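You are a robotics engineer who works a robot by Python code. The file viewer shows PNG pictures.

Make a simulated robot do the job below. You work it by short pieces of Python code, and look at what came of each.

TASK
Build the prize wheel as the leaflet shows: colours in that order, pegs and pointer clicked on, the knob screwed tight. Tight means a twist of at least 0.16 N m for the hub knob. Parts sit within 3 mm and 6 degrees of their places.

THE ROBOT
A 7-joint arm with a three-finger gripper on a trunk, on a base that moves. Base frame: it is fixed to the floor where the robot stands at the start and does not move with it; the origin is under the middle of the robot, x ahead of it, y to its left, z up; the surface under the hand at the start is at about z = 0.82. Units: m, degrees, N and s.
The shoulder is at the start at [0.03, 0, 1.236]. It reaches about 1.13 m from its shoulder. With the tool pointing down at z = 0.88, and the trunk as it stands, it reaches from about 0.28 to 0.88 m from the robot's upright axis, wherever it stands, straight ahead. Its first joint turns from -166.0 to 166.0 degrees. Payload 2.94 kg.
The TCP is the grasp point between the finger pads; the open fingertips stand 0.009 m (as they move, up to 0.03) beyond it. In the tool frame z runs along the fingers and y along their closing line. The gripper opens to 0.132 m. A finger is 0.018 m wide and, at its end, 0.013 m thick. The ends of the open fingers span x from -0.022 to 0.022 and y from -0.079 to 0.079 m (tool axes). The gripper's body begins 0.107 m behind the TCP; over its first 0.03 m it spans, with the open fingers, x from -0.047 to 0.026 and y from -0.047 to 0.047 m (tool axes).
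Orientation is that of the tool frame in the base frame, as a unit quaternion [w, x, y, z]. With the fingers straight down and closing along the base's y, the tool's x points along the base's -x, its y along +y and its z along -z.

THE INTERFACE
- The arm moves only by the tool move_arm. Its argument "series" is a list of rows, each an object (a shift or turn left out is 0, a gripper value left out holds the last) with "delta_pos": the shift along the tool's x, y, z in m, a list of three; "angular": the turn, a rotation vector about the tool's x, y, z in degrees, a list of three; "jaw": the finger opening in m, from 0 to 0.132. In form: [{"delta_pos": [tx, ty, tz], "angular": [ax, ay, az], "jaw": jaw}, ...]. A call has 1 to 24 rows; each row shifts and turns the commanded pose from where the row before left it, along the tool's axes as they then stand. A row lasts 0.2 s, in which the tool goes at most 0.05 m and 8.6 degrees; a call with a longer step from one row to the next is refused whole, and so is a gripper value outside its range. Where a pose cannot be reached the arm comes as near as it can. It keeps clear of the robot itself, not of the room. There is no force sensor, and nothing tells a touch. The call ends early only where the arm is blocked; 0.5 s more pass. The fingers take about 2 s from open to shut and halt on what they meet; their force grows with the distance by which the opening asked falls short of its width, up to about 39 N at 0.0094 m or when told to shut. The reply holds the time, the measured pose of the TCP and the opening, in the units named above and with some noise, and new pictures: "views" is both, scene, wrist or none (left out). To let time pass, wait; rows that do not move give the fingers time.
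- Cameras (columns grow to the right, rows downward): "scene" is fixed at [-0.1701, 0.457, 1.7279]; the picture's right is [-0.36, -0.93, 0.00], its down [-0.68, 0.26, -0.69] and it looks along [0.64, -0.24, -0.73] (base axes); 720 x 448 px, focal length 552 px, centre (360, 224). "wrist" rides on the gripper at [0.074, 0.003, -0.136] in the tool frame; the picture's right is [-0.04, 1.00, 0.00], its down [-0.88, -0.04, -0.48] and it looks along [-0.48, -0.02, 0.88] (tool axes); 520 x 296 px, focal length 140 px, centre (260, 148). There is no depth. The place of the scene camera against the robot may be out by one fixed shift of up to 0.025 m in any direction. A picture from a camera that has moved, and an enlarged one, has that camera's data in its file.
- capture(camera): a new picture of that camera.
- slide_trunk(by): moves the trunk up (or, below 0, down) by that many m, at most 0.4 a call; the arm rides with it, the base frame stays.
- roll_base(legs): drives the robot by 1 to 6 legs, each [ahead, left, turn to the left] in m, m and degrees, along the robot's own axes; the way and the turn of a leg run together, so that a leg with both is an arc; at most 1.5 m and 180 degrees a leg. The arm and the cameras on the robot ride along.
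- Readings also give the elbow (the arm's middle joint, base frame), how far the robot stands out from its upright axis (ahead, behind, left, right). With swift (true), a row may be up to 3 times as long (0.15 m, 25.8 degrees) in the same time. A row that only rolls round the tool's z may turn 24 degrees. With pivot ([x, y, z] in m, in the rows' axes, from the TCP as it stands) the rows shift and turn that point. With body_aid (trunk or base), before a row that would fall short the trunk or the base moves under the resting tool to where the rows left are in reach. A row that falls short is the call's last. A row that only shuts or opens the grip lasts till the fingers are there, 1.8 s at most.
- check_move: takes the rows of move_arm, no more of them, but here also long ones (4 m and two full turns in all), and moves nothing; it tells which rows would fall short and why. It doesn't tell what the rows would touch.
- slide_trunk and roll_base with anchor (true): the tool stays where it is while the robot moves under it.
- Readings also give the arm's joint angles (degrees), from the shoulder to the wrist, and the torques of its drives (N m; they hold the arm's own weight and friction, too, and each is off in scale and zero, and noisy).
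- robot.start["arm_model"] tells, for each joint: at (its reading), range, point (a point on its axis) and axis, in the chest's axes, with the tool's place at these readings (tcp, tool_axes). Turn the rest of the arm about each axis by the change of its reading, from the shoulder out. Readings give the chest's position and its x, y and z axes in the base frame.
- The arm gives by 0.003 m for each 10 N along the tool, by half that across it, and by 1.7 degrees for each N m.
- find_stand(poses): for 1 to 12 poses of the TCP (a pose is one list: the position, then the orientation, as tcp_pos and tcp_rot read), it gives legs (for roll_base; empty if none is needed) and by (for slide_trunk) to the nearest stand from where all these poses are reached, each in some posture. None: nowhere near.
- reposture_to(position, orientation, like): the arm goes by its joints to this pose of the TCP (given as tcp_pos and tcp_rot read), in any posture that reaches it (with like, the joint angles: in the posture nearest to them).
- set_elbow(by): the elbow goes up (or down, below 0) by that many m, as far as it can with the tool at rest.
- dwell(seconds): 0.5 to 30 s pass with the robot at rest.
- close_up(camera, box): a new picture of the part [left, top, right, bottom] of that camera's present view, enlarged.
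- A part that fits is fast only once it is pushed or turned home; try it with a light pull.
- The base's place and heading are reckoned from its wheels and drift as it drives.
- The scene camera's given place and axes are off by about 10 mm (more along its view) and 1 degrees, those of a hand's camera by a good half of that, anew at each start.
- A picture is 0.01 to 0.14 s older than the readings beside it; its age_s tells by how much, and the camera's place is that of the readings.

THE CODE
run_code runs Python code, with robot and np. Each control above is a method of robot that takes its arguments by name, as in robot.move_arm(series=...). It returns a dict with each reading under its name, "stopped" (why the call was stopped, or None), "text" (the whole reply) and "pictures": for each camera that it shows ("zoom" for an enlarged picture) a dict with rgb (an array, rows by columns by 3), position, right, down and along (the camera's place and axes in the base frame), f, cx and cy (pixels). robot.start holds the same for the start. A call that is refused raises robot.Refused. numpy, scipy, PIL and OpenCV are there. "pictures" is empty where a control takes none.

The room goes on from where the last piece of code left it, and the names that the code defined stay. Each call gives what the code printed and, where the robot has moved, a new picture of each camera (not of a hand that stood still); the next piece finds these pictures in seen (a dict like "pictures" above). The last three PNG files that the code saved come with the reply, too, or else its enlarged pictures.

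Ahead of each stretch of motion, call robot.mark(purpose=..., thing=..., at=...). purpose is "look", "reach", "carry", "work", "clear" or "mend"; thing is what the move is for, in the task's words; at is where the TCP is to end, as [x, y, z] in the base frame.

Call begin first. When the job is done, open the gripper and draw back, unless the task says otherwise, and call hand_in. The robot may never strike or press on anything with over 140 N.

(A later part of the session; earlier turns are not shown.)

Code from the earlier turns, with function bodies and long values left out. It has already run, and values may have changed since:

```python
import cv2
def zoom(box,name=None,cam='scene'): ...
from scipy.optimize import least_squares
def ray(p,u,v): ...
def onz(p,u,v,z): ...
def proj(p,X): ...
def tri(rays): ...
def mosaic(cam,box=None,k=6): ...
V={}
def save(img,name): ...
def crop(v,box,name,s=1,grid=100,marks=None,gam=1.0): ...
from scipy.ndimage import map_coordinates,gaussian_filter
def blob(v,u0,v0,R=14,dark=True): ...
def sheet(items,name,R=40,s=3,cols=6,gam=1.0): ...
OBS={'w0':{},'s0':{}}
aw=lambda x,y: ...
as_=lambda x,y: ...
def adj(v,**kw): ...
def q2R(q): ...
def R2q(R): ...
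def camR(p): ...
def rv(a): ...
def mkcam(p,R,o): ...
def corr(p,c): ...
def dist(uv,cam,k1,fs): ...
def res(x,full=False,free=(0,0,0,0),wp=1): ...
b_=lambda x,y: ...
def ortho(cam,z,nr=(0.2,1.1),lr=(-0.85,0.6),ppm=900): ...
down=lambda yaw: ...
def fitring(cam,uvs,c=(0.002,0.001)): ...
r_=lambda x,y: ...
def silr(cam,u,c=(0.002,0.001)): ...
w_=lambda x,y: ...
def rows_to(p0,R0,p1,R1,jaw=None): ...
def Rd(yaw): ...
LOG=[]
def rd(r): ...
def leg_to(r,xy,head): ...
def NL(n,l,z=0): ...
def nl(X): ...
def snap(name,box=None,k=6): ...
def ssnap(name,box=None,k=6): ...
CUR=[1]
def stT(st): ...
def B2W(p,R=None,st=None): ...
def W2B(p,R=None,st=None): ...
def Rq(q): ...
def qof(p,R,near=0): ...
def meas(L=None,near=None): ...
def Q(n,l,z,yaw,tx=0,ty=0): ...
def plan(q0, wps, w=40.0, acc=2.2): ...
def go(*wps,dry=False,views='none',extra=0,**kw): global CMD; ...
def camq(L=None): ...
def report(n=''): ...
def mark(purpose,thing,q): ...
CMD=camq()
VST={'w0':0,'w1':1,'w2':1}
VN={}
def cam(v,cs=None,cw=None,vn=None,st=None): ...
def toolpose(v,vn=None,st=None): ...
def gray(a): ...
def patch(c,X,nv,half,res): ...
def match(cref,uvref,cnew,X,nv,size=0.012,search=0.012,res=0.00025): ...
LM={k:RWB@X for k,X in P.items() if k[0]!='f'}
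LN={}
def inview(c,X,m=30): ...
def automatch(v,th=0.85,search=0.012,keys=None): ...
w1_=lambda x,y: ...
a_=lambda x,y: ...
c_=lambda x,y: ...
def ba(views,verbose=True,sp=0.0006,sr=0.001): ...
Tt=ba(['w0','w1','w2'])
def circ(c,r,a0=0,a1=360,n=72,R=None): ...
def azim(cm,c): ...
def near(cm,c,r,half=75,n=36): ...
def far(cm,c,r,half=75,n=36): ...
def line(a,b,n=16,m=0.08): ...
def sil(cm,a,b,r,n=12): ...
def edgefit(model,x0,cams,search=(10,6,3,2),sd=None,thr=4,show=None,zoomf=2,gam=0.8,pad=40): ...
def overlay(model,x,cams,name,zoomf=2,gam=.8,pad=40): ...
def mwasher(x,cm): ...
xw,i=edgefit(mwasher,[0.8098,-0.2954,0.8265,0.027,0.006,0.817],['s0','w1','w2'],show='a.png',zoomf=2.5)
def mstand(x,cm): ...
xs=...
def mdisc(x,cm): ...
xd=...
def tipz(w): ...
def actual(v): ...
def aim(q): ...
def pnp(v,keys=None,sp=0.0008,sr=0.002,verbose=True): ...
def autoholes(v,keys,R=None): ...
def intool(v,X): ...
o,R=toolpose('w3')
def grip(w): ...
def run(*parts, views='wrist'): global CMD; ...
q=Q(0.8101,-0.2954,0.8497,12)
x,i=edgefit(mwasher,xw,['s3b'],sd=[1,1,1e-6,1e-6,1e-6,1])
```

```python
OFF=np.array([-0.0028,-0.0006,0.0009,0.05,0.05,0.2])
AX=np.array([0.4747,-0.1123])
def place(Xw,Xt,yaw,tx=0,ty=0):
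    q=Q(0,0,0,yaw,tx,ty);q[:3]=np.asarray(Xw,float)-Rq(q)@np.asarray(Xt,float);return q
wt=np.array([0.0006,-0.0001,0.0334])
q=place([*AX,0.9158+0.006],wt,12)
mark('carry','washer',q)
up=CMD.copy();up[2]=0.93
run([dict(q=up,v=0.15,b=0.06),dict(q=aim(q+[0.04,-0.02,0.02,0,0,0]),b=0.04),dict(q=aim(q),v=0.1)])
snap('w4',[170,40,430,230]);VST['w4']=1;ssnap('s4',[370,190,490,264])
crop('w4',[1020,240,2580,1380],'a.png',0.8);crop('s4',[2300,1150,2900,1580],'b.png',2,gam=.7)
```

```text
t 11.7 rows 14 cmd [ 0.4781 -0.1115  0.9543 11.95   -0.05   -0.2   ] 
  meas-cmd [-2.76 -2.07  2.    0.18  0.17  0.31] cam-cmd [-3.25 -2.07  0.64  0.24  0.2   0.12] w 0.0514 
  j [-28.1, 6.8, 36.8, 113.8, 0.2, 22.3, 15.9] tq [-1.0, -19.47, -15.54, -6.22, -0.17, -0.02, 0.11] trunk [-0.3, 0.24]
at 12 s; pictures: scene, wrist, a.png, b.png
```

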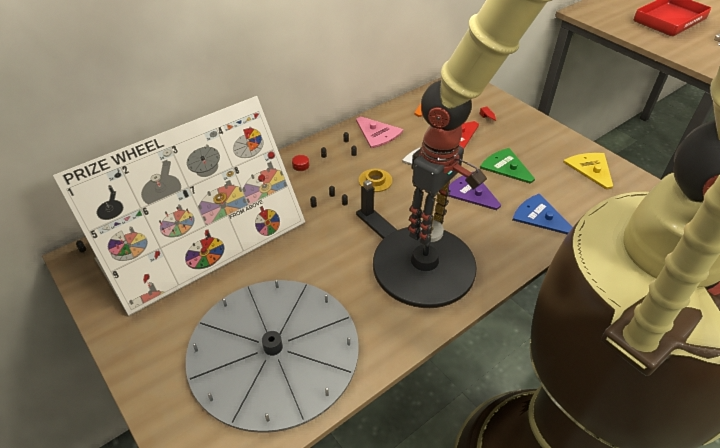

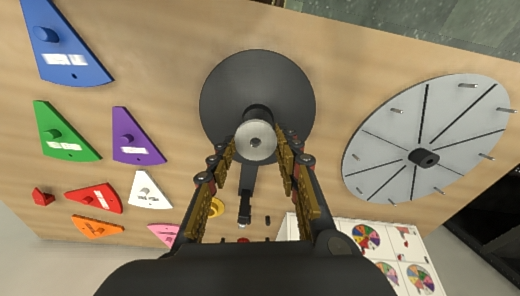

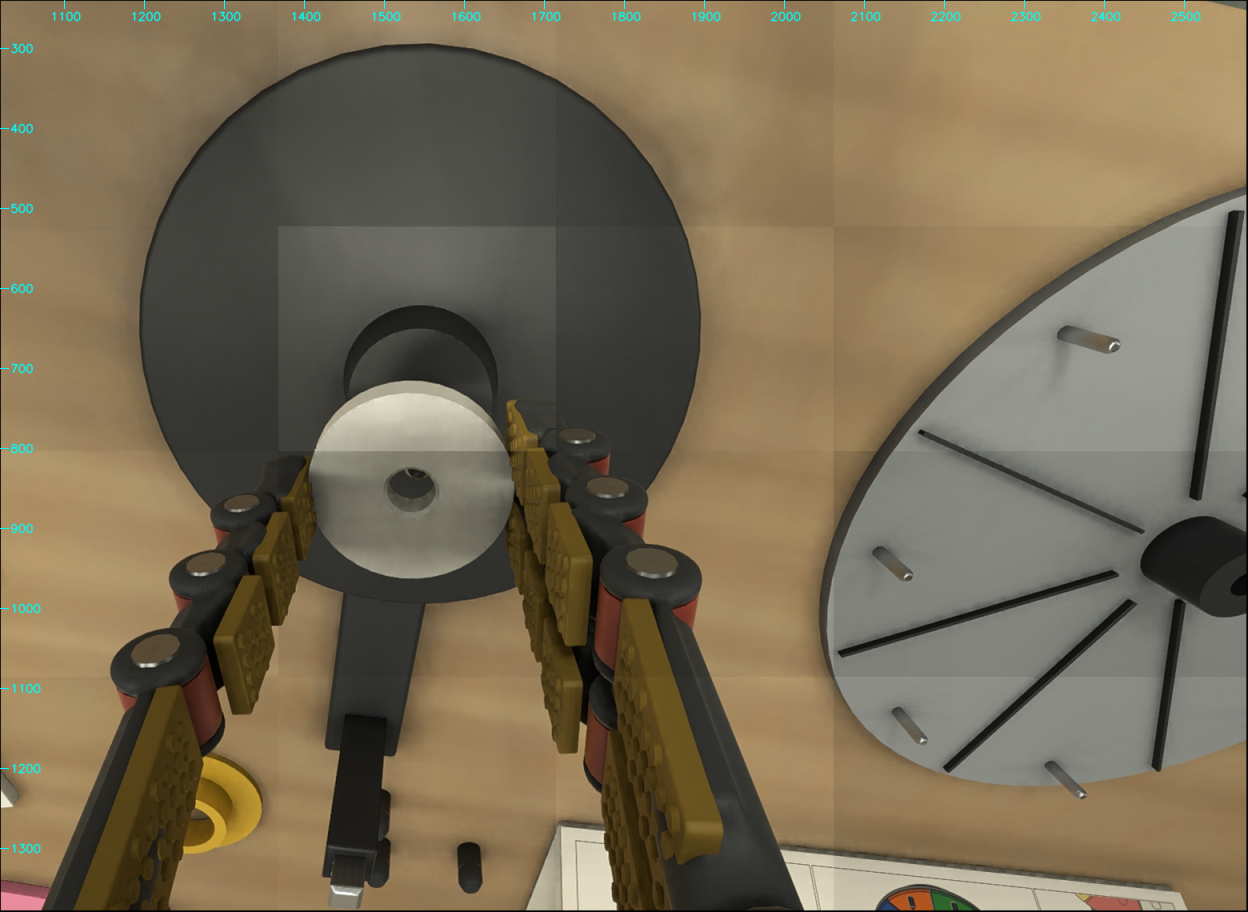

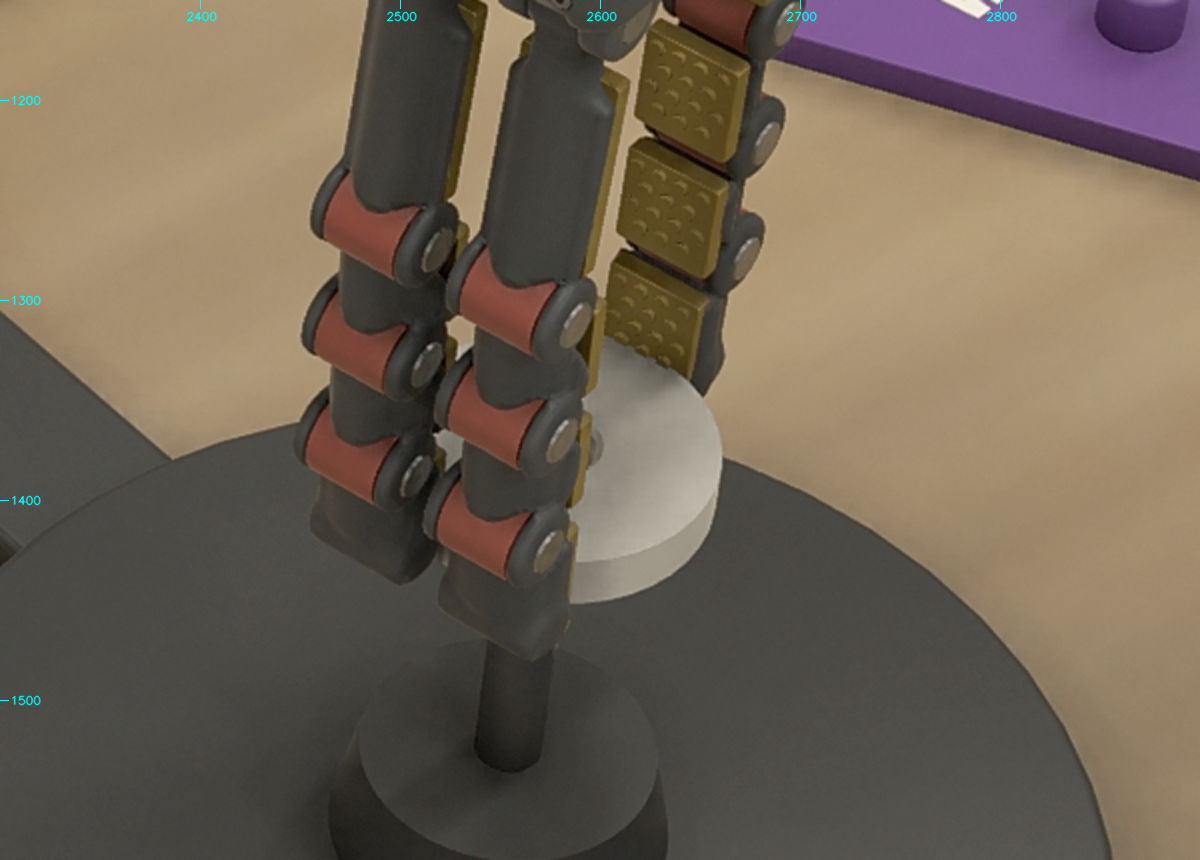

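```python
def edgefit(model,x0,cams,search=(10,6,3,2),sd=None,thr=4,show=None,zoomf=2,gam=0.8,pad=40,camf=None,extra=None,xp=None,cov=False):
    cams=[cam(c) if isinstance(c,str) else c for c in cams];x=np.array(x0,float);x0=x.copy() if xp is None else np.array(xp,float)
    sd=np.full(len(x),1.0) if sd is None else np.array(sd,float)
    gc=(lambda x:cams) if camf is None else camf
    for S in search:
        E=[]
        for cm in gc(x):
            pl=model(x,cm);uv=[proj(cm,p_) for p_ in pl];tg=np.concatenate([np.gradient(u,axis=0) for u in uv]);uv=np.concatenate(uv)
            fr=(np.concatenate(pl)-cm['position'])@cm['along']>0.02
            tg/=np.linalg.norm(tg,axis=1,keepdims=True)+1e-12;nm=np.stack([-tg[:,1],tg[:,0]],1)
            t=np.arange(-S-2,S+2.01,0.5);pr=0
            for k in(-1.5,0,1.5):
                g=np.clip(uv[:,None]+t[None,:,None]*nm[:,None]+k*tg[:,None]-.5,-10,1e4).astype(np.float32)
                pr=pr+cv2.remap(cm['rgb'],g[...,0],g[...,1],cv2.INTER_LINEAR).astype(float)/3
            valid=(pr.max(2).min(1)>0)&fr
            if 'mask' in cm: valid&=cm['mask'](uv)
            pr=255*(pr/255)**0.8
            pr=gaussian_filter(pr,(0,1.2,0));G=np.linalg.norm(np.gradient(pr,axis=1),axis=2)*2
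            sc=G*np.exp(-.5*(t/(S*.9))**2);sc[:,:3]=0;sc[:,-3:]=0
            pk=(G>=np.roll(G,1,1))&(G>=np.roll(G,-1,1));i=(sc*pk).argmax(1);j=np.arange(len(i));i=np.clip(i,1,len(t)-2)
            a,b,c=G[j,i-1],G[j,i],G[j,i+1];off=t[i]+.25*np.clip((a-c)/(a-2*b+c-1e-9),-2,2)
            ok=(b>thr)&pk[j,i]&(i>2)&valid
            E.append((uv+off[:,None]*nm,nm,ok))
        def f(x): return np.concatenate([((proj(cm,np.concatenate(model(x,cm)))-e)*nm).sum(1)[ok] for cm,(e,nm,ok) in zip(gc(x),E)])
        fs=max(0.6,S/4)
        def g(x):
            r=f(x);return np.r_[np.sign(r)*fs*np.sqrt(np.log1p((r/fs)**2)),(x-x0)/sd,[] if extra is None else extra(x)]
        s=least_squares(g,x,x_scale=np.minimum(sd,0.01),max_nfev=30);x=s.x
    r=f(x);info='edges %d/%d med|r| %.2f'%((np.abs(r)<1.2).sum(),sum(len(e[2]) for e in E),np.median(np.abs(r)) if len(r) else -1)
    if cov: info+=' sd '+str((np.sqrt(np.diag(np.linalg.inv(s.jac.T@s.jac)))*1e3).round(2))
    if show: overlay(model,x,gc(x),show,zoomf,gam,pad)
    return x,info
STATIC={}
def locate(v,keys=None,models=None,search=(8,4,2),show=None,auto=True):
    if auto:
        automatch(v,search=0.006,keys=[k for k in LN if k in ALIVE()])
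    ks=[k for k in OBS[v] if k in LM and (keys is None or k in keys)]
    ms=[STATIC[m] for m in (STATIC if models is None else models)]
    def ex(n):
        if not ks: return []
        r=((proj(cam(v,vn=n),np.array([LM[k] for k in ks]))-np.array([OBS[v][k] for k in ks]))/0.35).ravel()
        return np.sign(r)*3*np.sqrt(np.log1p((r/3)**2))
    sd=[0.0012]*3+[0.0012]*3;n0=np.zeros(6)
    if len(ks)>=3: n0=least_squares(lambda n:np.r_[ex(n),n/sd],n0,x_scale=0.001).x
    if ms:
        n,info=edgefit(lambda n,cm:[p_ for m in ms for p_ in m(cm)],n0,[],search=search,sd=sd,camf=lambda n:[cam(v,vn=n)],extra=ex,xp=np.zeros(6),show=show,cov=True,thr=3)
    else: n,info=n0,''
    VN[v]=n
    print(v,len(ks),'pts rms %.2f'%(0.35*np.sqrt(np.mean(np.square(ex(n)))) if ks else 0),info,'\n   corr',(n[:3]*1e3).round(2),np.degrees(n[3:]).round(3),'actual-cmd',((actual(v)-V[v]['log']['cmd'])*[1e3,1e3,1e3,1,1,1]).round(2))
    return actual(v)
GONE={'washer'}
def ALIVE(): return [k for k in LM if k.split('_')[-1] not in GONE]
def look(name,box=None,k=6):
    snap(name,box,k);VST[name]=CUR[0];VN.pop(name,None);OBS[name]={};return V[name]
look('w4')
STATIC['stand']=lambda cm:[circ([*AX,xs[2]],xs[3],n=40),circ([*AX,xs[4]],xs[5],n=80)]
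STATIC['disc0']=lambda cm:mdisc(xd,cm)
locate('w4',models=['disc0'])
x,i=edgefit(mstand,xs,['w4'],sd=[1,1]+[1e-6]*7,thr=2);print('stand in w4',x[:2],i)
def mw(x,cm): return [circ(x[:3],0.027),circ(x[:3]-[0,0,0.0005],0.0063,n=24),near(cm,x[:3]-[0,0,0.0099],0.027)]
o,R=toolpose('w4');x0=o+R@(wt-[0,0,0.01])
for cs_ in(['w4'],['s4'],['w4','s4']):
    x,i=edgefit(mw,x0,cs_,sd=[.01,.01,.002],show='a.png',cov=True);print(cs_,x,i,intool('w4',x),'off axle mm',(x[:2]-AX)*1e3)
```

```text
w4 11 pts rms 0.15 edges 253/258 med|r| 0.12 sd [0.06 0.08 0.04 0.1  0.15 0.09] 
   corr [-0.01 -0.26  1.29] [-0.049  0.093  0.057] actual-cmd [-3.49 -2.37  1.8   0.29  0.15  0.21]
stand in w4 [ 0.4746 -0.1123] edges 139/252 med|r| 0.21
['w4'] [ 0.474  -0.114   0.9326] edges 127/132 med|r| 0.20 sd [0.07 0.03 0.15] [ 0.0006 -0.0001  0.0235] off axle mm [-0.6914 -1.7056]
['s4'] [ 0.4739 -0.114   0.9329] edges 69/132 med|r| 0.28 sd [0.88 1.04 1.42] [ 0.0007 -0.0001  0.0231] off axle mm [-0.7861 -1.7029]
['w4', 's4'] [ 0.4739 -0.114   0.9328] edges 200/264 med|r| 0.24 sd [0.05 0.03 0.09] [ 0.0007 -0.0001  0.0233] off axle mm [-0.7563 -1.7244]
at 12 s; pictures: a.png
```

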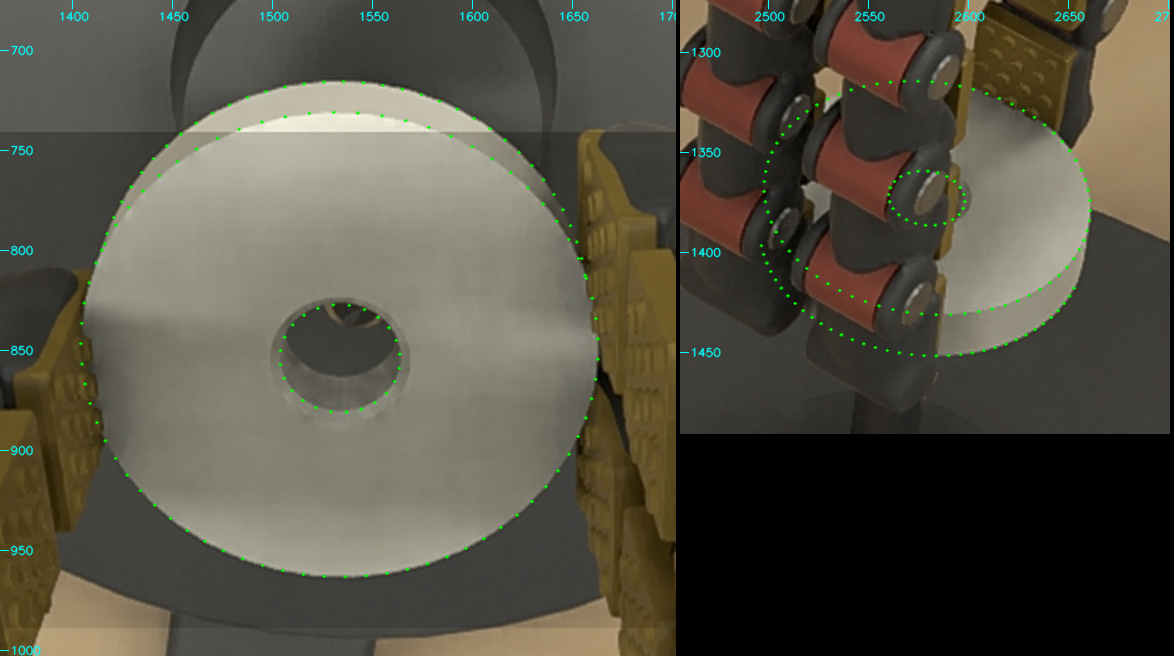

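```python
def sh(dx=0,dy=0,dz=0,yaw=0,tx=0,ty=0,q=None): return (CMD if q is None else q)+np.array([dx/1e3,dy/1e3,dz/1e3,yaw,tx,ty])
mark('carry','washer',sh(0.75,1.7,-15))
run([dict(q=sh(0.75,1.7,-4,tx=-.15,ty=-.1),v=0.04,b=0.002),dict(q=sh(0.75,1.7,-15,tx=-.15,ty=-.1),v=0.04)])
look('w5',[60,20,520,200]);ssnap('s5',[370,200,490,274])
locate('w5',models=['disc0'])
o,R=toolpose('w5');x0=o+R@(wt-[0,0,0.01])
x,i=edgefit(mw,x0,['w5','s5'],sd=[.01,.01,.002],show='a.png',cov=True);print(x,i,intool('w5',x),'off axle mm',(x[:2]-AX)*1e3)
```

```text
t 12.8 rows 3 cmd [ 0.4788 -0.1098  0.9393 11.95   -0.2    -0.3   ] 
  meas-cmd [-1.66 -1.52  2.4  -0.04  0.09  0.31] cam-cmd [-3.14 -0.16  1.87 -0.    0.05  0.14] w 0.0514 
  j [-28.4, 8.6, 37.7, 112.6, -0.4, 20.8, 17.0] tq [-0.58, -19.19, -15.42, -6.75, 0.59, -0.04, -0.56] trunk [-0.3, 0.24]
w5 1 pts rms 0.14 edges 217/258 med|r| 0.14 sd [0.15 0.11 0.1  0.2  0.51 0.22] 
   corr [ 1.38 -2.08  0.35] [0.161 0.09  0.139] actual-cmd [-2.   -1.69  2.14  0.13  0.21  0.23]
[ 0.4762 -0.1117  0.9181] edges 195/264 med|r| 0.28 sd [0.05 0.03 0.1 ] [ 0.0006 -0.0001  0.0233] off axle mm [1.53   0.6185]
at 13 s; pictures: scene, wrist, a.png
```

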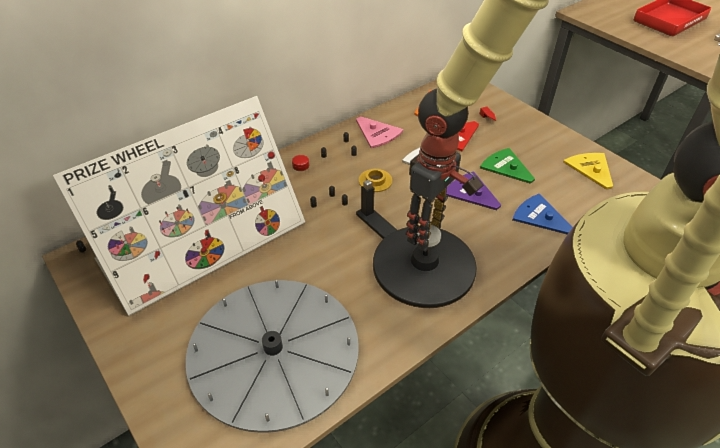

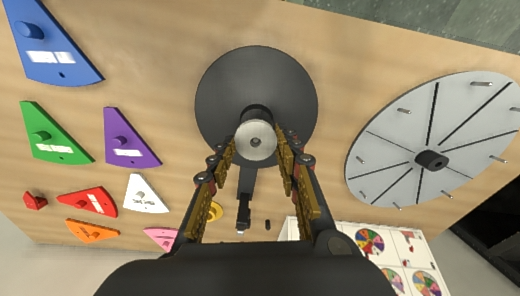

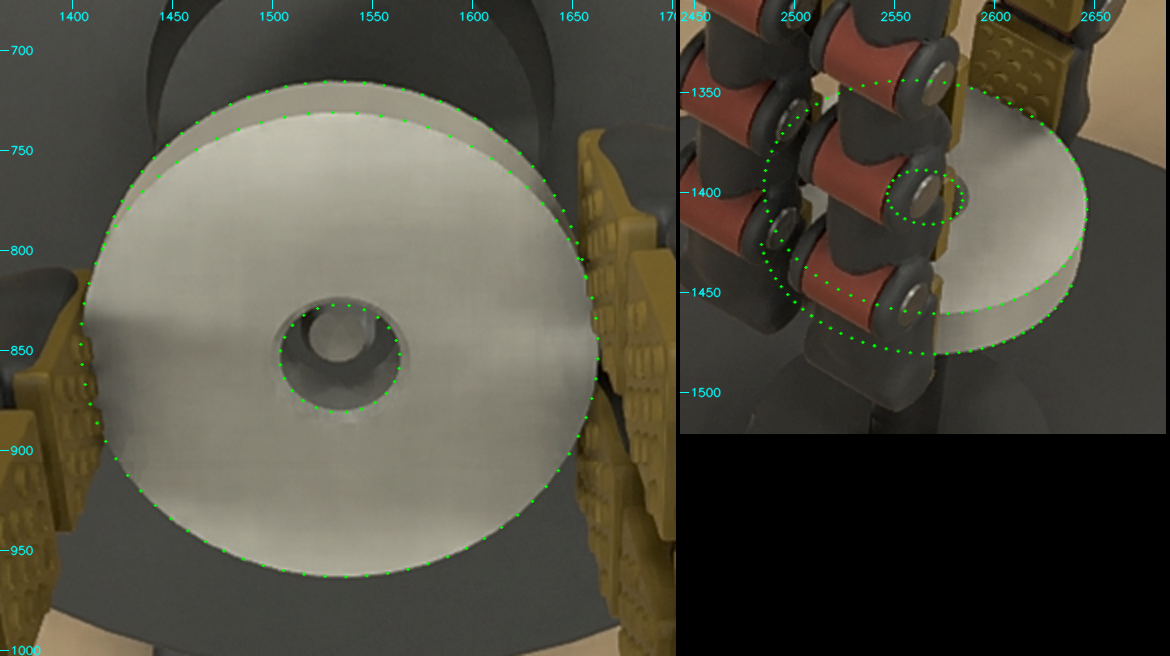

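```python
mark('carry','washer',sh(-1.5,-0.6,-12))
run([dict(q=sh(-1.5,-0.6,-2),v=0.02,b=0.001),dict(q=sh(-1.5,-0.6,-12),v=0.02)])
look('w6',[60,20,520,200]);ssnap('s6',[370,200,490,274])
locate('w6',models=['disc0'])
o,R=toolpose('w6');x0=o+R@(wt-[0,0,0.01])
x,i=edgefit(mw,x0,['w6','s6'],sd=[.01,.01,.002],show='a.png',cov=True);print(x,i,intool('w6',x),'off axle mm',(x[:2]-AX)*1e3)
x,i=edgefit(mstand,xs,['w6'],sd=[1,1]+[1e-6]*7,thr=2);print('stand',x[:2],i)
```

```text
t 14.0 rows 4 cmd [ 0.4773 -0.1104  0.9273 11.95   -0.2    -0.3   ] 
  meas-cmd [-1.8  -0.83  2.   -0.04 -0.03  0.31] cam-cmd [-1.32 -1.1   3.16  0.06  0.12  0.16] w 0.0514 
  j [-28.4, 9.6, 38.4, 112.3, -0.4, 19.4, 17.1] tq [0.36, -18.9, -15.16, -5.67, 0.06, 0.05, -0.01] trunk [-0.3, 0.24]
w6 1 pts rms 0.04 edges 205/258 med|r| 0.13 sd [0.17 0.11 0.11 0.19 0.64 0.23] 
   corr [-0.57 -0.09  0.03] [-0.022  0.061 -0.03 ] actual-cmd [-2.03 -1.28  3.11  0.03  0.1   0.22]
[ 0.4747 -0.1119  0.9072] edges 193/264 med|r| 0.26 sd [0.05 0.03 0.1 ] [ 0.0006 -0.0001  0.0232] off axle mm [0.0138 0.3647]
stand [ 0.4746 -0.1123] edges 147/252 med|r| 0.32
at 14 s; pictures: scene, wrist, a.png
```

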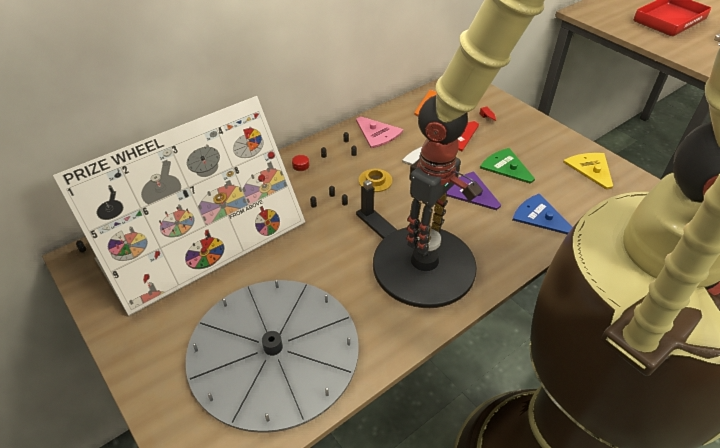

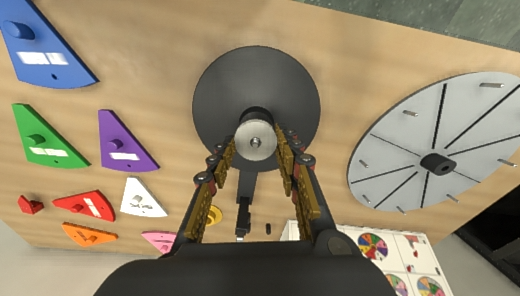

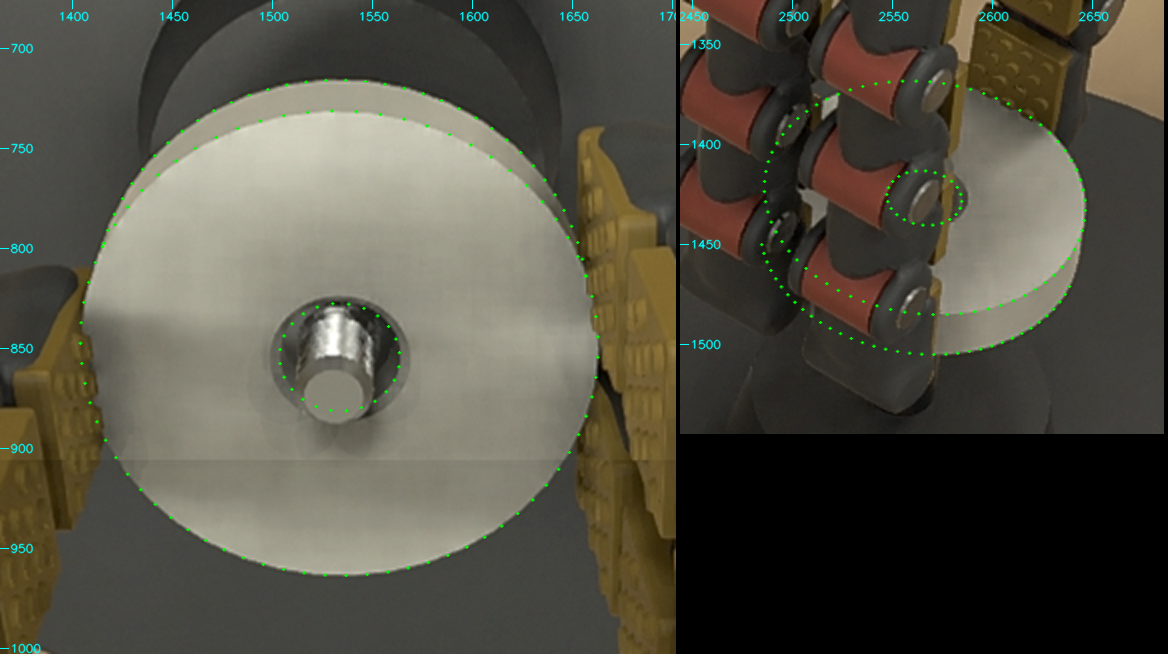

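```python
mark('carry','washer',sh(0,-0.3,-41))
run([dict(q=sh(0,-0.3,-41),v=0.05)])
ssnap('s7',[370,215,490,289])
x,i=edgefit(mw,[*AX,0.867],['s7'],sd=[1e-4,1e-4,.01],show='a.png',cov=True,zoomf=4);print(x,i)
```

```text
t 15.3 rows 5 cmd [ 0.4773 -0.1107  0.8863 11.95   -0.2    -0.3   ] 
  meas-cmd [-0.82 -2.41  2.3  -0.04 -0.03  0.31] cam-cmd [-0.95 -0.76  2.63  0.06  0.16  0.35] w 0.0514 
  j [-28.4, 14.2, 40.9, 109.6, -0.5, 15.1, 17.1] tq [0.14, -20.22, -14.98, -5.12, -0.06, -0.35, 0.07] trunk [-0.3, 0.24]
[ 0.4748 -0.1122  0.8672] edges 73/132 med|r| 0.55 sd [0.08 0.09 0.16]
at 15 s; pictures: scene, wrist, a.png
```

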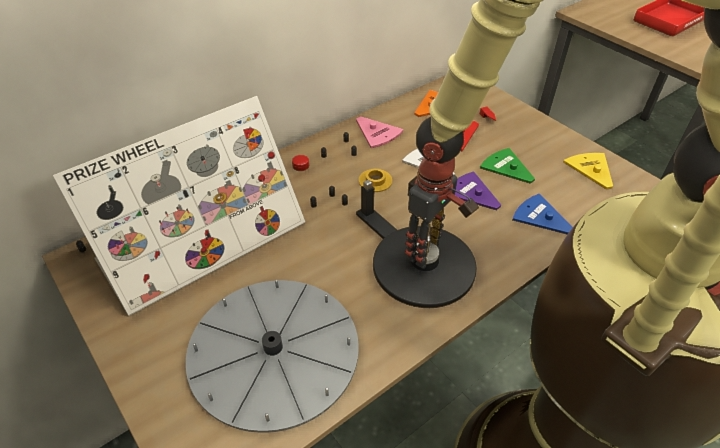

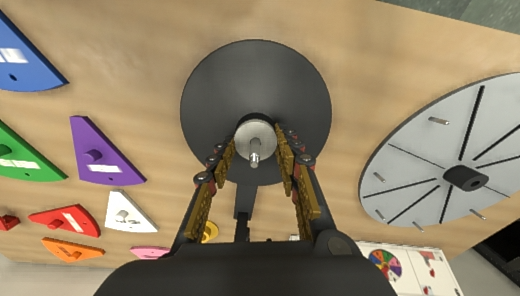

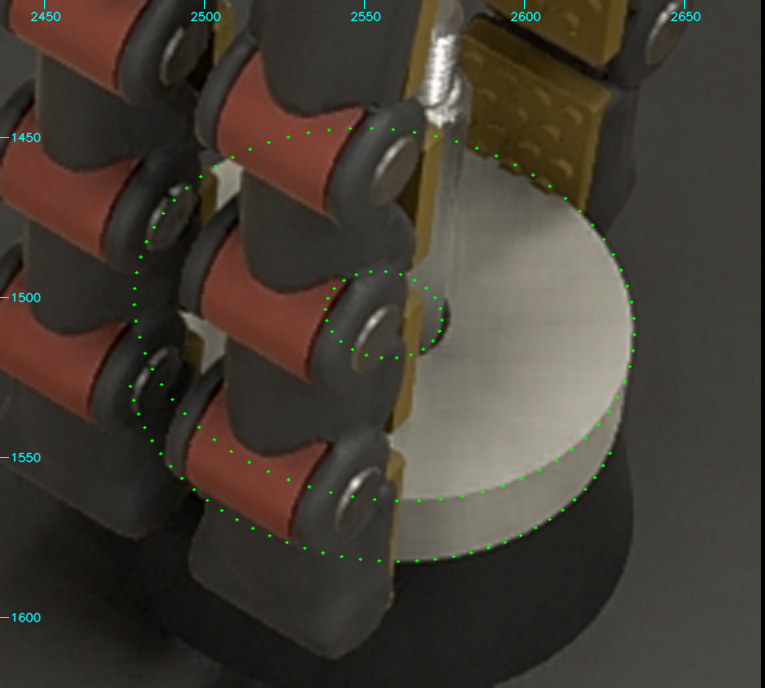

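```python
OFF=np.array([-0.002,-0.0015,0.002,0.05,0.12,0.22])
mark('clear','washer',sh(0,0,75))
run(0.066)
q=Q(0.4981,0.2502,0.866,12)
mark('reach','disc',q)
run([dict(q=sh(0,0,85),v=0.18,b=0.02),dict(q=aim(q+[0,0,0.075,0,0,0]),b=0.045),dict(q=aim(q),v=0.09)])
look('w8');
```

```text
t 16.3 rows 1 cmd [ 0.4773 -0.1107  0.8863 11.95   -0.2    -0.3   ] 
  meas-cmd [-0.83 -1.78  1.7  -0.07 -0.03  0.31] cam-cmd [-0.35 -1.09  2.85  0.12  0.01  0.3 ] w 0.066 
  j [-28.3, 14.2, 41.0, 109.6, -0.6, 15.1, 17.1] tq [0.27, -21.53, -14.86, -3.88, -0.1, -0.1, 0.1] trunk [-0.3, 0.24]
t 20.0 rows 16 cmd [ 0.5001  0.2517  0.864  11.95   -0.12   -0.22  ] 
  meas-cmd [-1.18  0.76  1.4  -0.07 -0.12  0.  ] cam-cmd [-2.37  0.8   2.4   0.01  0.04  0.13] w 0.066 
  j [-55.4, 44.5, 25.8, 70.3, -0.3, 39.1, 43.8] tq [-0.03, -34.13, -20.1, -9.55, 0.1, -0.06, -0.01] trunk [-0.3, 0.24]
at 20 s; pictures: scene, wrist, 444_zoom.png, 445_zoom.png, 446_zoom.png
```

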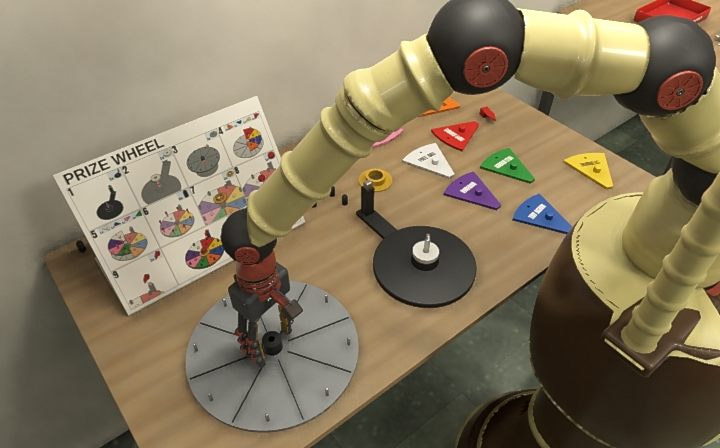

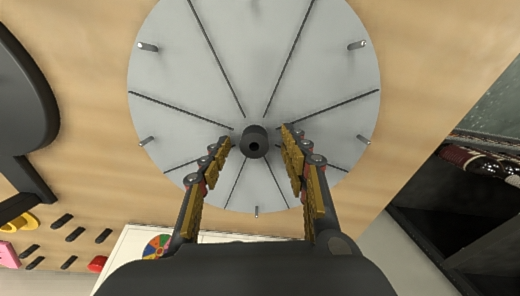

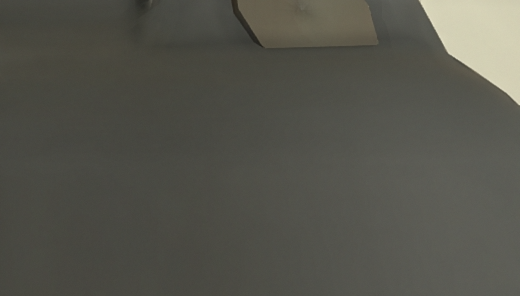

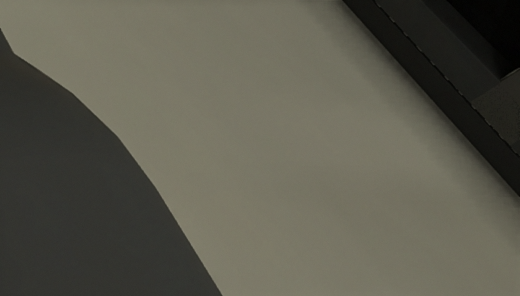

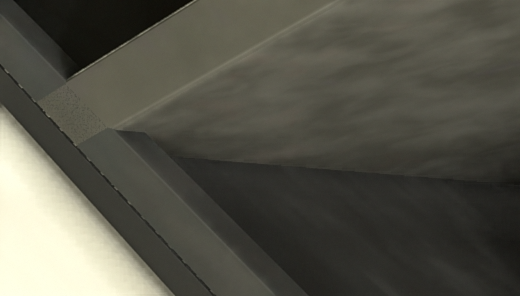

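```python
locate('w8',models=['disc0','stand'],show='a.png')
print('hub in tool',intool('w8',[*xd[:3]]))
crop('w8',[0,0,3120,1776],'b.png',0.45)
crop('s0',[2120,1050,2330,1330],'c.png',3.5,grid=20,gam=0.6)
```

```text
w8 0 pts rms 0.00 edges 225/378 med|r| 0.16 sd [0.07 0.07 0.04 0.26 0.34 0.35] 
   corr [ 0.19 -0.42  0.47] [-0.087  0.011  0.002] actual-cmd [-2.21  0.18  2.83  0.01 -0.04  0.14]
hub in tool [ 0.0001 -0.0017  0.0139]
at 20 s; pictures: a.png, b.png, c.png
```

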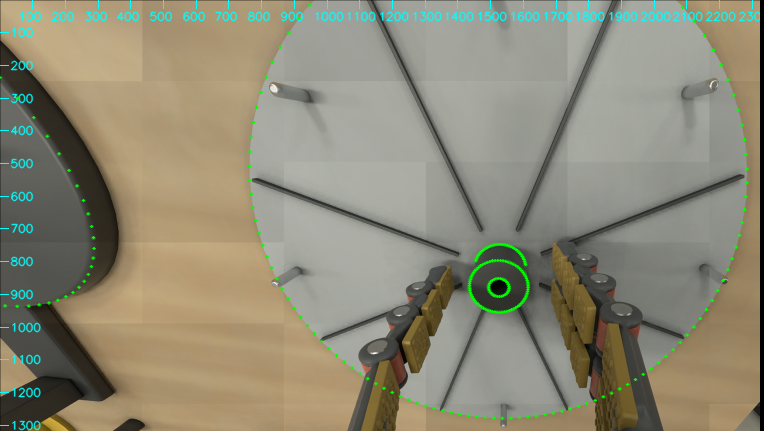

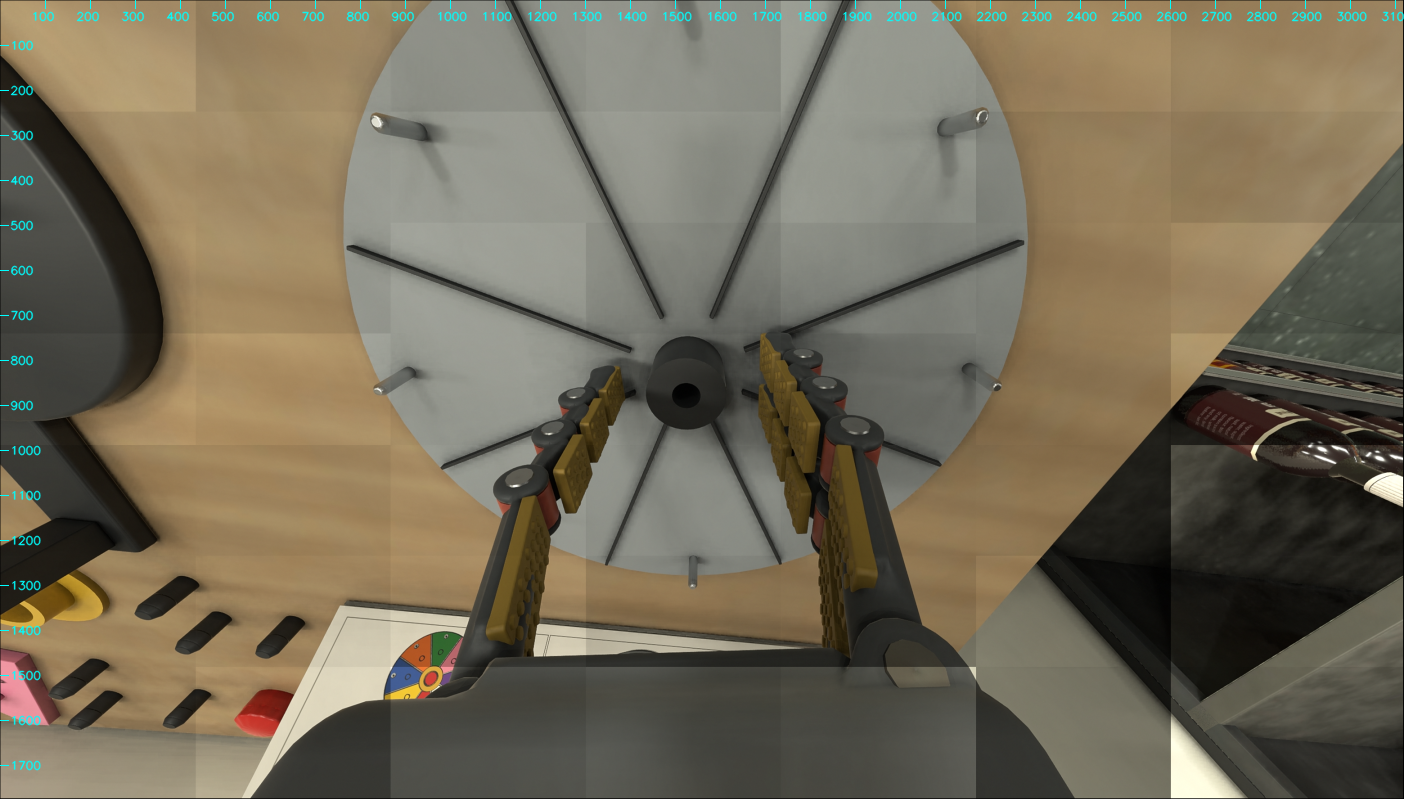

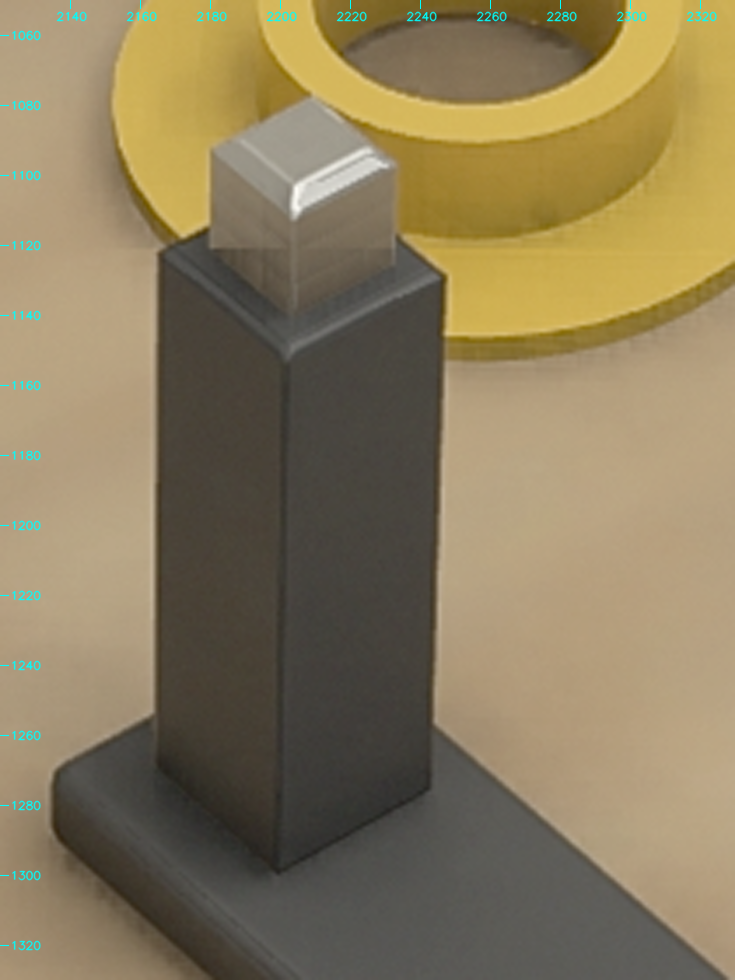

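```python
def sq(c,hx,hy,yaw):
    R=rv([0,0,np.radians(yaw)]);return [np.asarray(c)+R@np.array([a*hx,b*hy,0]) for a,b in((1,1),(-1,1),(-1,-1),(1,-1))]
def boxedges(cm,c,hx,hy,yaw,z0,z1,top=True,bottom=True,n=10):
    T_=sq([*c,z1],hx,hy,yaw);B_=sq([*c,z0],hx,hy,yaw);out=[];vis=[]
    for i in range(4):
        a,b=T_[i],T_[(i+1)%4];m=(a+b)/2;nv=m-np.array([*c,z1]);vis.append((cm['position']-m)@nv>0)
    for i in range(4):
        if top is True or (top=='near' and vis[i]) or (top=='far' and not vis[i]): out.append(line(T_[i],T_[(i+1)%4],n))
        if bottom and vis[i]: out.append(line(B_[i],B_[(i+1)%4],n))
        if vis[i]!=vis[i-1]: out.append(line(T_[i],B_[i],n))
    return out
def mpost(x,cm): return boxedges(cm,x[:2],x[3],x[3],np.degrees(x[2]),0.829,x[4],top='near',n=14)+boxedges(cm,x[:2],x[5],x[5],np.degrees(x[2]),x[4],x[6],top='far')
A=tri([ray(cam('s0'),2211,1090),ray(cam('w1'),*w1_(962,512))]);print(A)
xp_,i=edgefit(mpost,[*A[0][:2],0,0.012,0.915,0.008,A[0][2]],['s0','w1','w4'],search=(12,8,4,2),thr=2,show='a.png',gam=.6,sd=[.01,.01,.03,.01,.02,.01,.01]);print(xp_,i,'post dir',np.degrees(np.arctan2(*(xp_[:2]-AX)[::-1])),np.linalg.norm(xp_[:2]-AX))
def mpins(x,cm,zd=0.825,c=None,ks=range(8),ribs=True):
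    out=[];c=x[:2]
    for k in ks:
        a=x[2]+k*np.pi/4;p_=np.array([c[0]+x[3]*np.cos(a),c[1]+x[3]*np.sin(a)])
        out+=sil(cm,[*p_,zd+0.002],[*p_,zd+0.018],x[4],n=8)
        if ribs:
            a+=np.pi/8;u=np.array([np.cos(a),np.sin(a),0]);e=np.array([-u[1],u[0],0]);o=np.array([*c,zd]);s=np.sign((cm['position']-o)@e)
            out+=[line(o+u*.04+s*e*x[5],o+u*.15+s*e*x[5],10),line(o+u*.04-s*e*x[5]+[0,0,x[6]],o+u*.15-s*e*x[5]+[0,0,x[6]],10)]
    return out
xq,i=edgefit(mpins,[*xd[:2],np.radians(9.65),0.1418,0.003,0.001,0.003],['s0','w8','w4'],search=(6,4,2),show='b.png');print(xq,np.degrees(xq[2]),i)
```

```text
(array([ 0.6686, -0.1134,  0.9227]), [np.float64(0.00020484549667007453), np.float64(0.00020484549666989016)])
Traceback (most recent call last):
  File "code39", line 14, in <module>
    xp_,i=edgefit(mpost,[*A[0][:2],0,0.012,0.915,0.008,A[0][2]],['s0','w1','w4'],search=(12,8,4,2),thr=2,show='a.png',gam=.6,sd=[.01,.01,.03,.01,.02,.01,.01]);print(xp_,i,'post dir',np.degrees(np.arctan2(*(xp_[:2]-AX)[::-1])),np.linalg.norm(xp_[:2]-AX))
          ~~~~~~~^^^^^^^^^^^^^^^^^^^^^^^^^^^^^^^^^^^^^^^^^^^^^^^^^^^^^^^^^^^^^^^^^^^^^^^^^^^^^^^^^^^^^^^^^^^^^^^^^^^^^^^^^^^^^^^^^^^^^^^^^^^^^^^^^^^^^^^^^^^^^
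  File "code33", line 28, in edgefit
    s=least_squares(g,x,x_scale=np.minimum(sd,0.01),max_nfev=30);x=s.x
  File "code33", line 27, in g
    r=f(x);return np.r_[np.sign(r)*fs*np.sqrt(np.log1p((r/fs)**2)),(x-x0)/sd,[] if extra is None else extra(x)]
  File "code33", line 24, in f
    def f(x): return np.concatenate([((proj(cm,np.concatenate(model(x,cm)))-e)*nm).sum(1)[ok] for cm,(e,nm,ok) in zip(gc(x),E)])
                                       ~~~~~~~~~~~~~~~~~~~~~~~~~~~~~~~~~~~~^~
ValueError: operands could not be broadcast together with shapes (144,2) (116,2)
at 20 s; pictures: none, as the robot has not moved
```

```python
def mpost(x,cm): return boxedges(cm,x[:2],x[3],x[3],np.degrees(x[2]),0.829,x[4],top='near',n=14)+boxedges(cm,x[:2],x[5],x[5],np.degrees(x[2]),x[4],x[6],top='far')
xp_,i=edgefit(mpost,[*A[0][:2],0,0.012,0.908,0.008,A[0][2]-.001],['s0','w1'],search=(12,8,4,2),thr=2,show='a.png',gam=.6,sd=[.01,.01,.03,.01,.02,.01,.01]);print(xp_,i,'post dir',np.degrees(np.arctan2(*(xp_[:2]-AX)[::-1])),np.linalg.norm(xp_[:2]-AX))
def mpins(x,cm,zd=0.825,c=None,ks=range(8),ribs=True):
    out=[];c=x[:2]
    for k in ks:
        a=x[2]+k*np.pi/4;p_=np.array([c[0]+x[3]*np.cos(a),c[1]+x[3]*np.sin(a)])
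        out+=sil(cm,[*p_,zd+0.002],[*p_,zd+0.018],x[4],n=8)
        if ribs:
            a+=np.pi/8;u=np.array([np.cos(a),np.sin(a),0]);e=np.array([-u[1],u[0],0]);o=np.array([*c,zd]);s=np.sign((cm['position']-o)@e)
            out+=[line(o+u*.04+s*e*x[5],o+u*.15+s*e*x[5],10),line(o+u*.04-s*e*x[5]+[0,0,x[6]],o+u*.15-s*e*x[5]+[0,0,x[6]],10)]
    return out
xq,i=edgefit(mpins,[*xd[:2],np.radians(9.65),0.1418,0.003,0.001,0.003],['s0','w8'],search=(6,4,2),show='b.png');print(xq,np.degrees(xq[2]),i)
```

```text
[ 0.6695 -0.112   0.0123  0.0108  0.9065  0.0069  0.9209] edges 265/288 med|r| 0.26 post dir 0.07407172217975556 0.19482794050776844
[0.4982 0.2502 0.1691 0.1419 0.0029 0.0009 0.0037] 9.686500344240708 edges 506/576 med|r| 0.14
at 20 s; pictures: a.png, b.png
```

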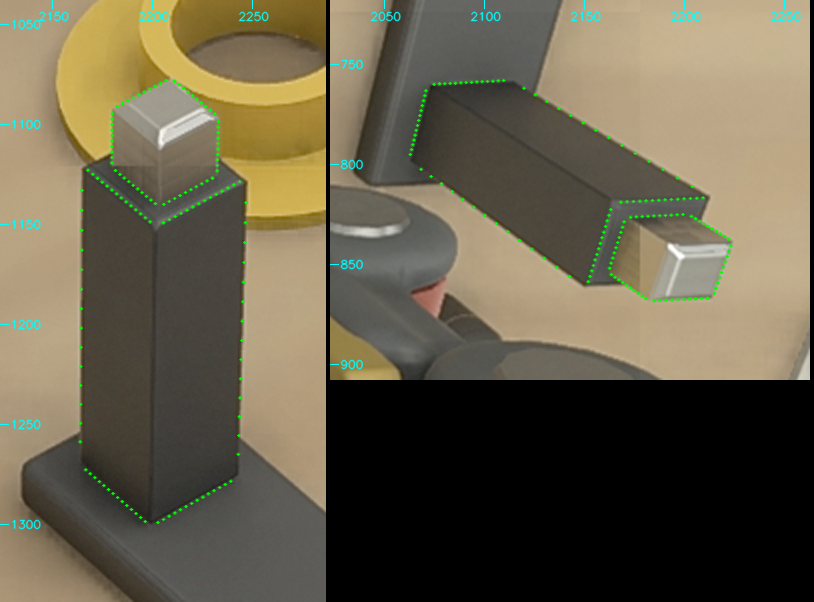

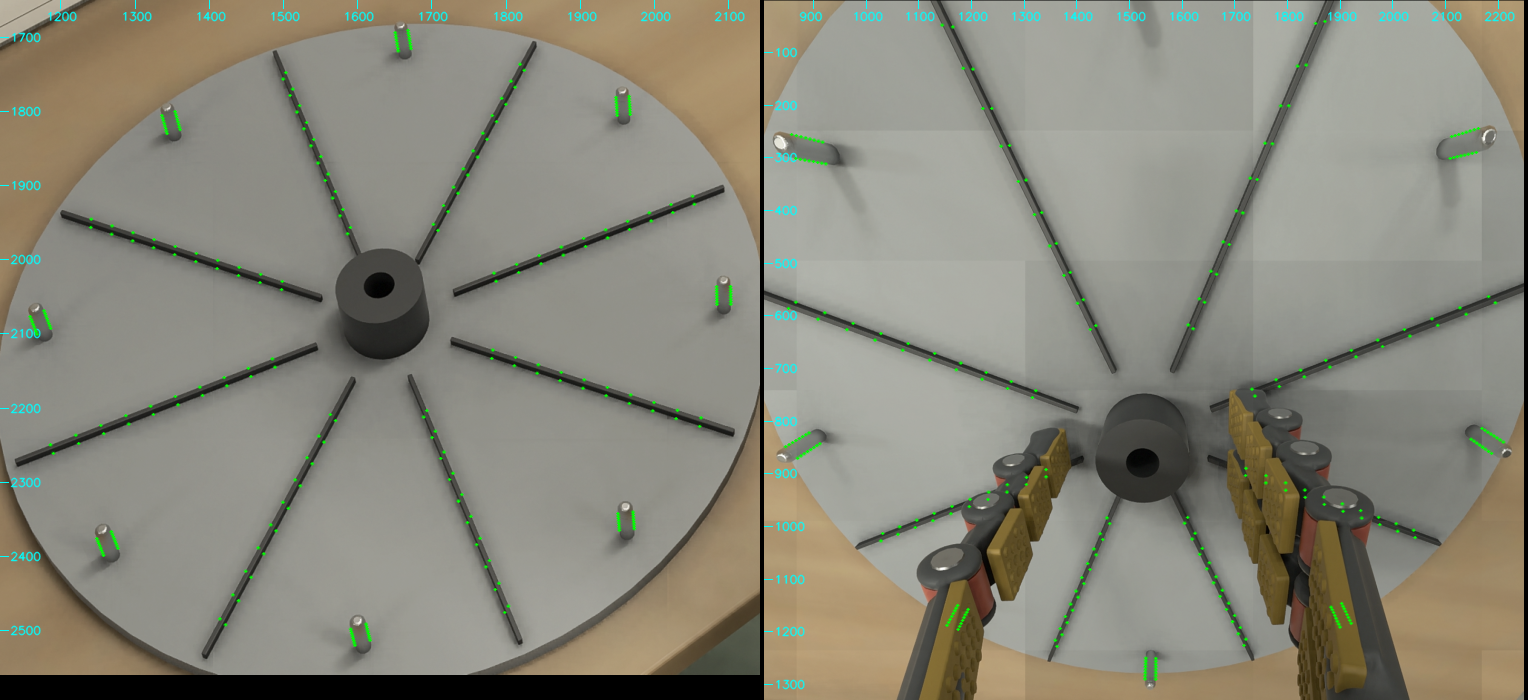

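```python
d=Rq(CMD)@np.array([0.0001,-0.0018,0])*1e3
mark('reach','disc',sh(d[0],d[1],-3))
run([dict(q=sh(d[0],d[1],-3),jaw=0.046)],0.02)
dt=np.array([0,0.0002,0.047])
OFF=np.array([-0.003,-0.002,0.001,0.15,0.12,0.2])
q=place([*AX,0.9158+0.007],dt,12-9.65)
mark('carry','disc',q)
up=CMD.copy();up[2]=0.995
run([dict(q=up,v=0.14,b=0.06),dict(q=aim(q+[0,0,0.018,0,0,0]),v=0.2,b=0.015),dict(q=aim(q),v=0.05)])
look('w9');ssnap('s9',[300,150,560,320])
crop('w9',[0,0,3120,1776],'a.png',0.45);crop('s9',[1900,950,3300,1900],'b.png',0.9)
```

```text
t 22.2 rows 2 cmd [ 0.5004  0.2499  0.861  11.95   -0.12   -0.22  ] 
  meas-cmd [-2.81  0.55  1.2  -0.04  0.01  0.23] cam-cmd [-1.42  0.63  1.35  0.16 -0.14  0.21] w 0.0345 
  j [-55.3, 44.5, 26.0, 70.5, -0.2, 38.8, 43.7] tq [0.25, -36.13, -23.2, -11.36, 0.05, -0.02, 0.07] trunk [-0.3, 0.24]
t 26.9 rows 17 cmd [ 0.4777 -0.1105  0.9688  2.2    -0.12   -0.2   ] 
  meas-cmd [-1.24 -1.    3.3   0.2  -0.12  0.12] cam-cmd [-1.08 -0.95  2.91  0.26 -0.21  0.12] w 0.0345 
  j [-28.5, 4.2, 37.8, 112.7, -0.7, 25.2, 26.9] tq [-0.35, -20.29, -18.06, -8.43, -0.16, 0.09, 0.11] trunk [-0.3, 0.24]
at 27 s; pictures: scene, wrist, a.png, b.png
```

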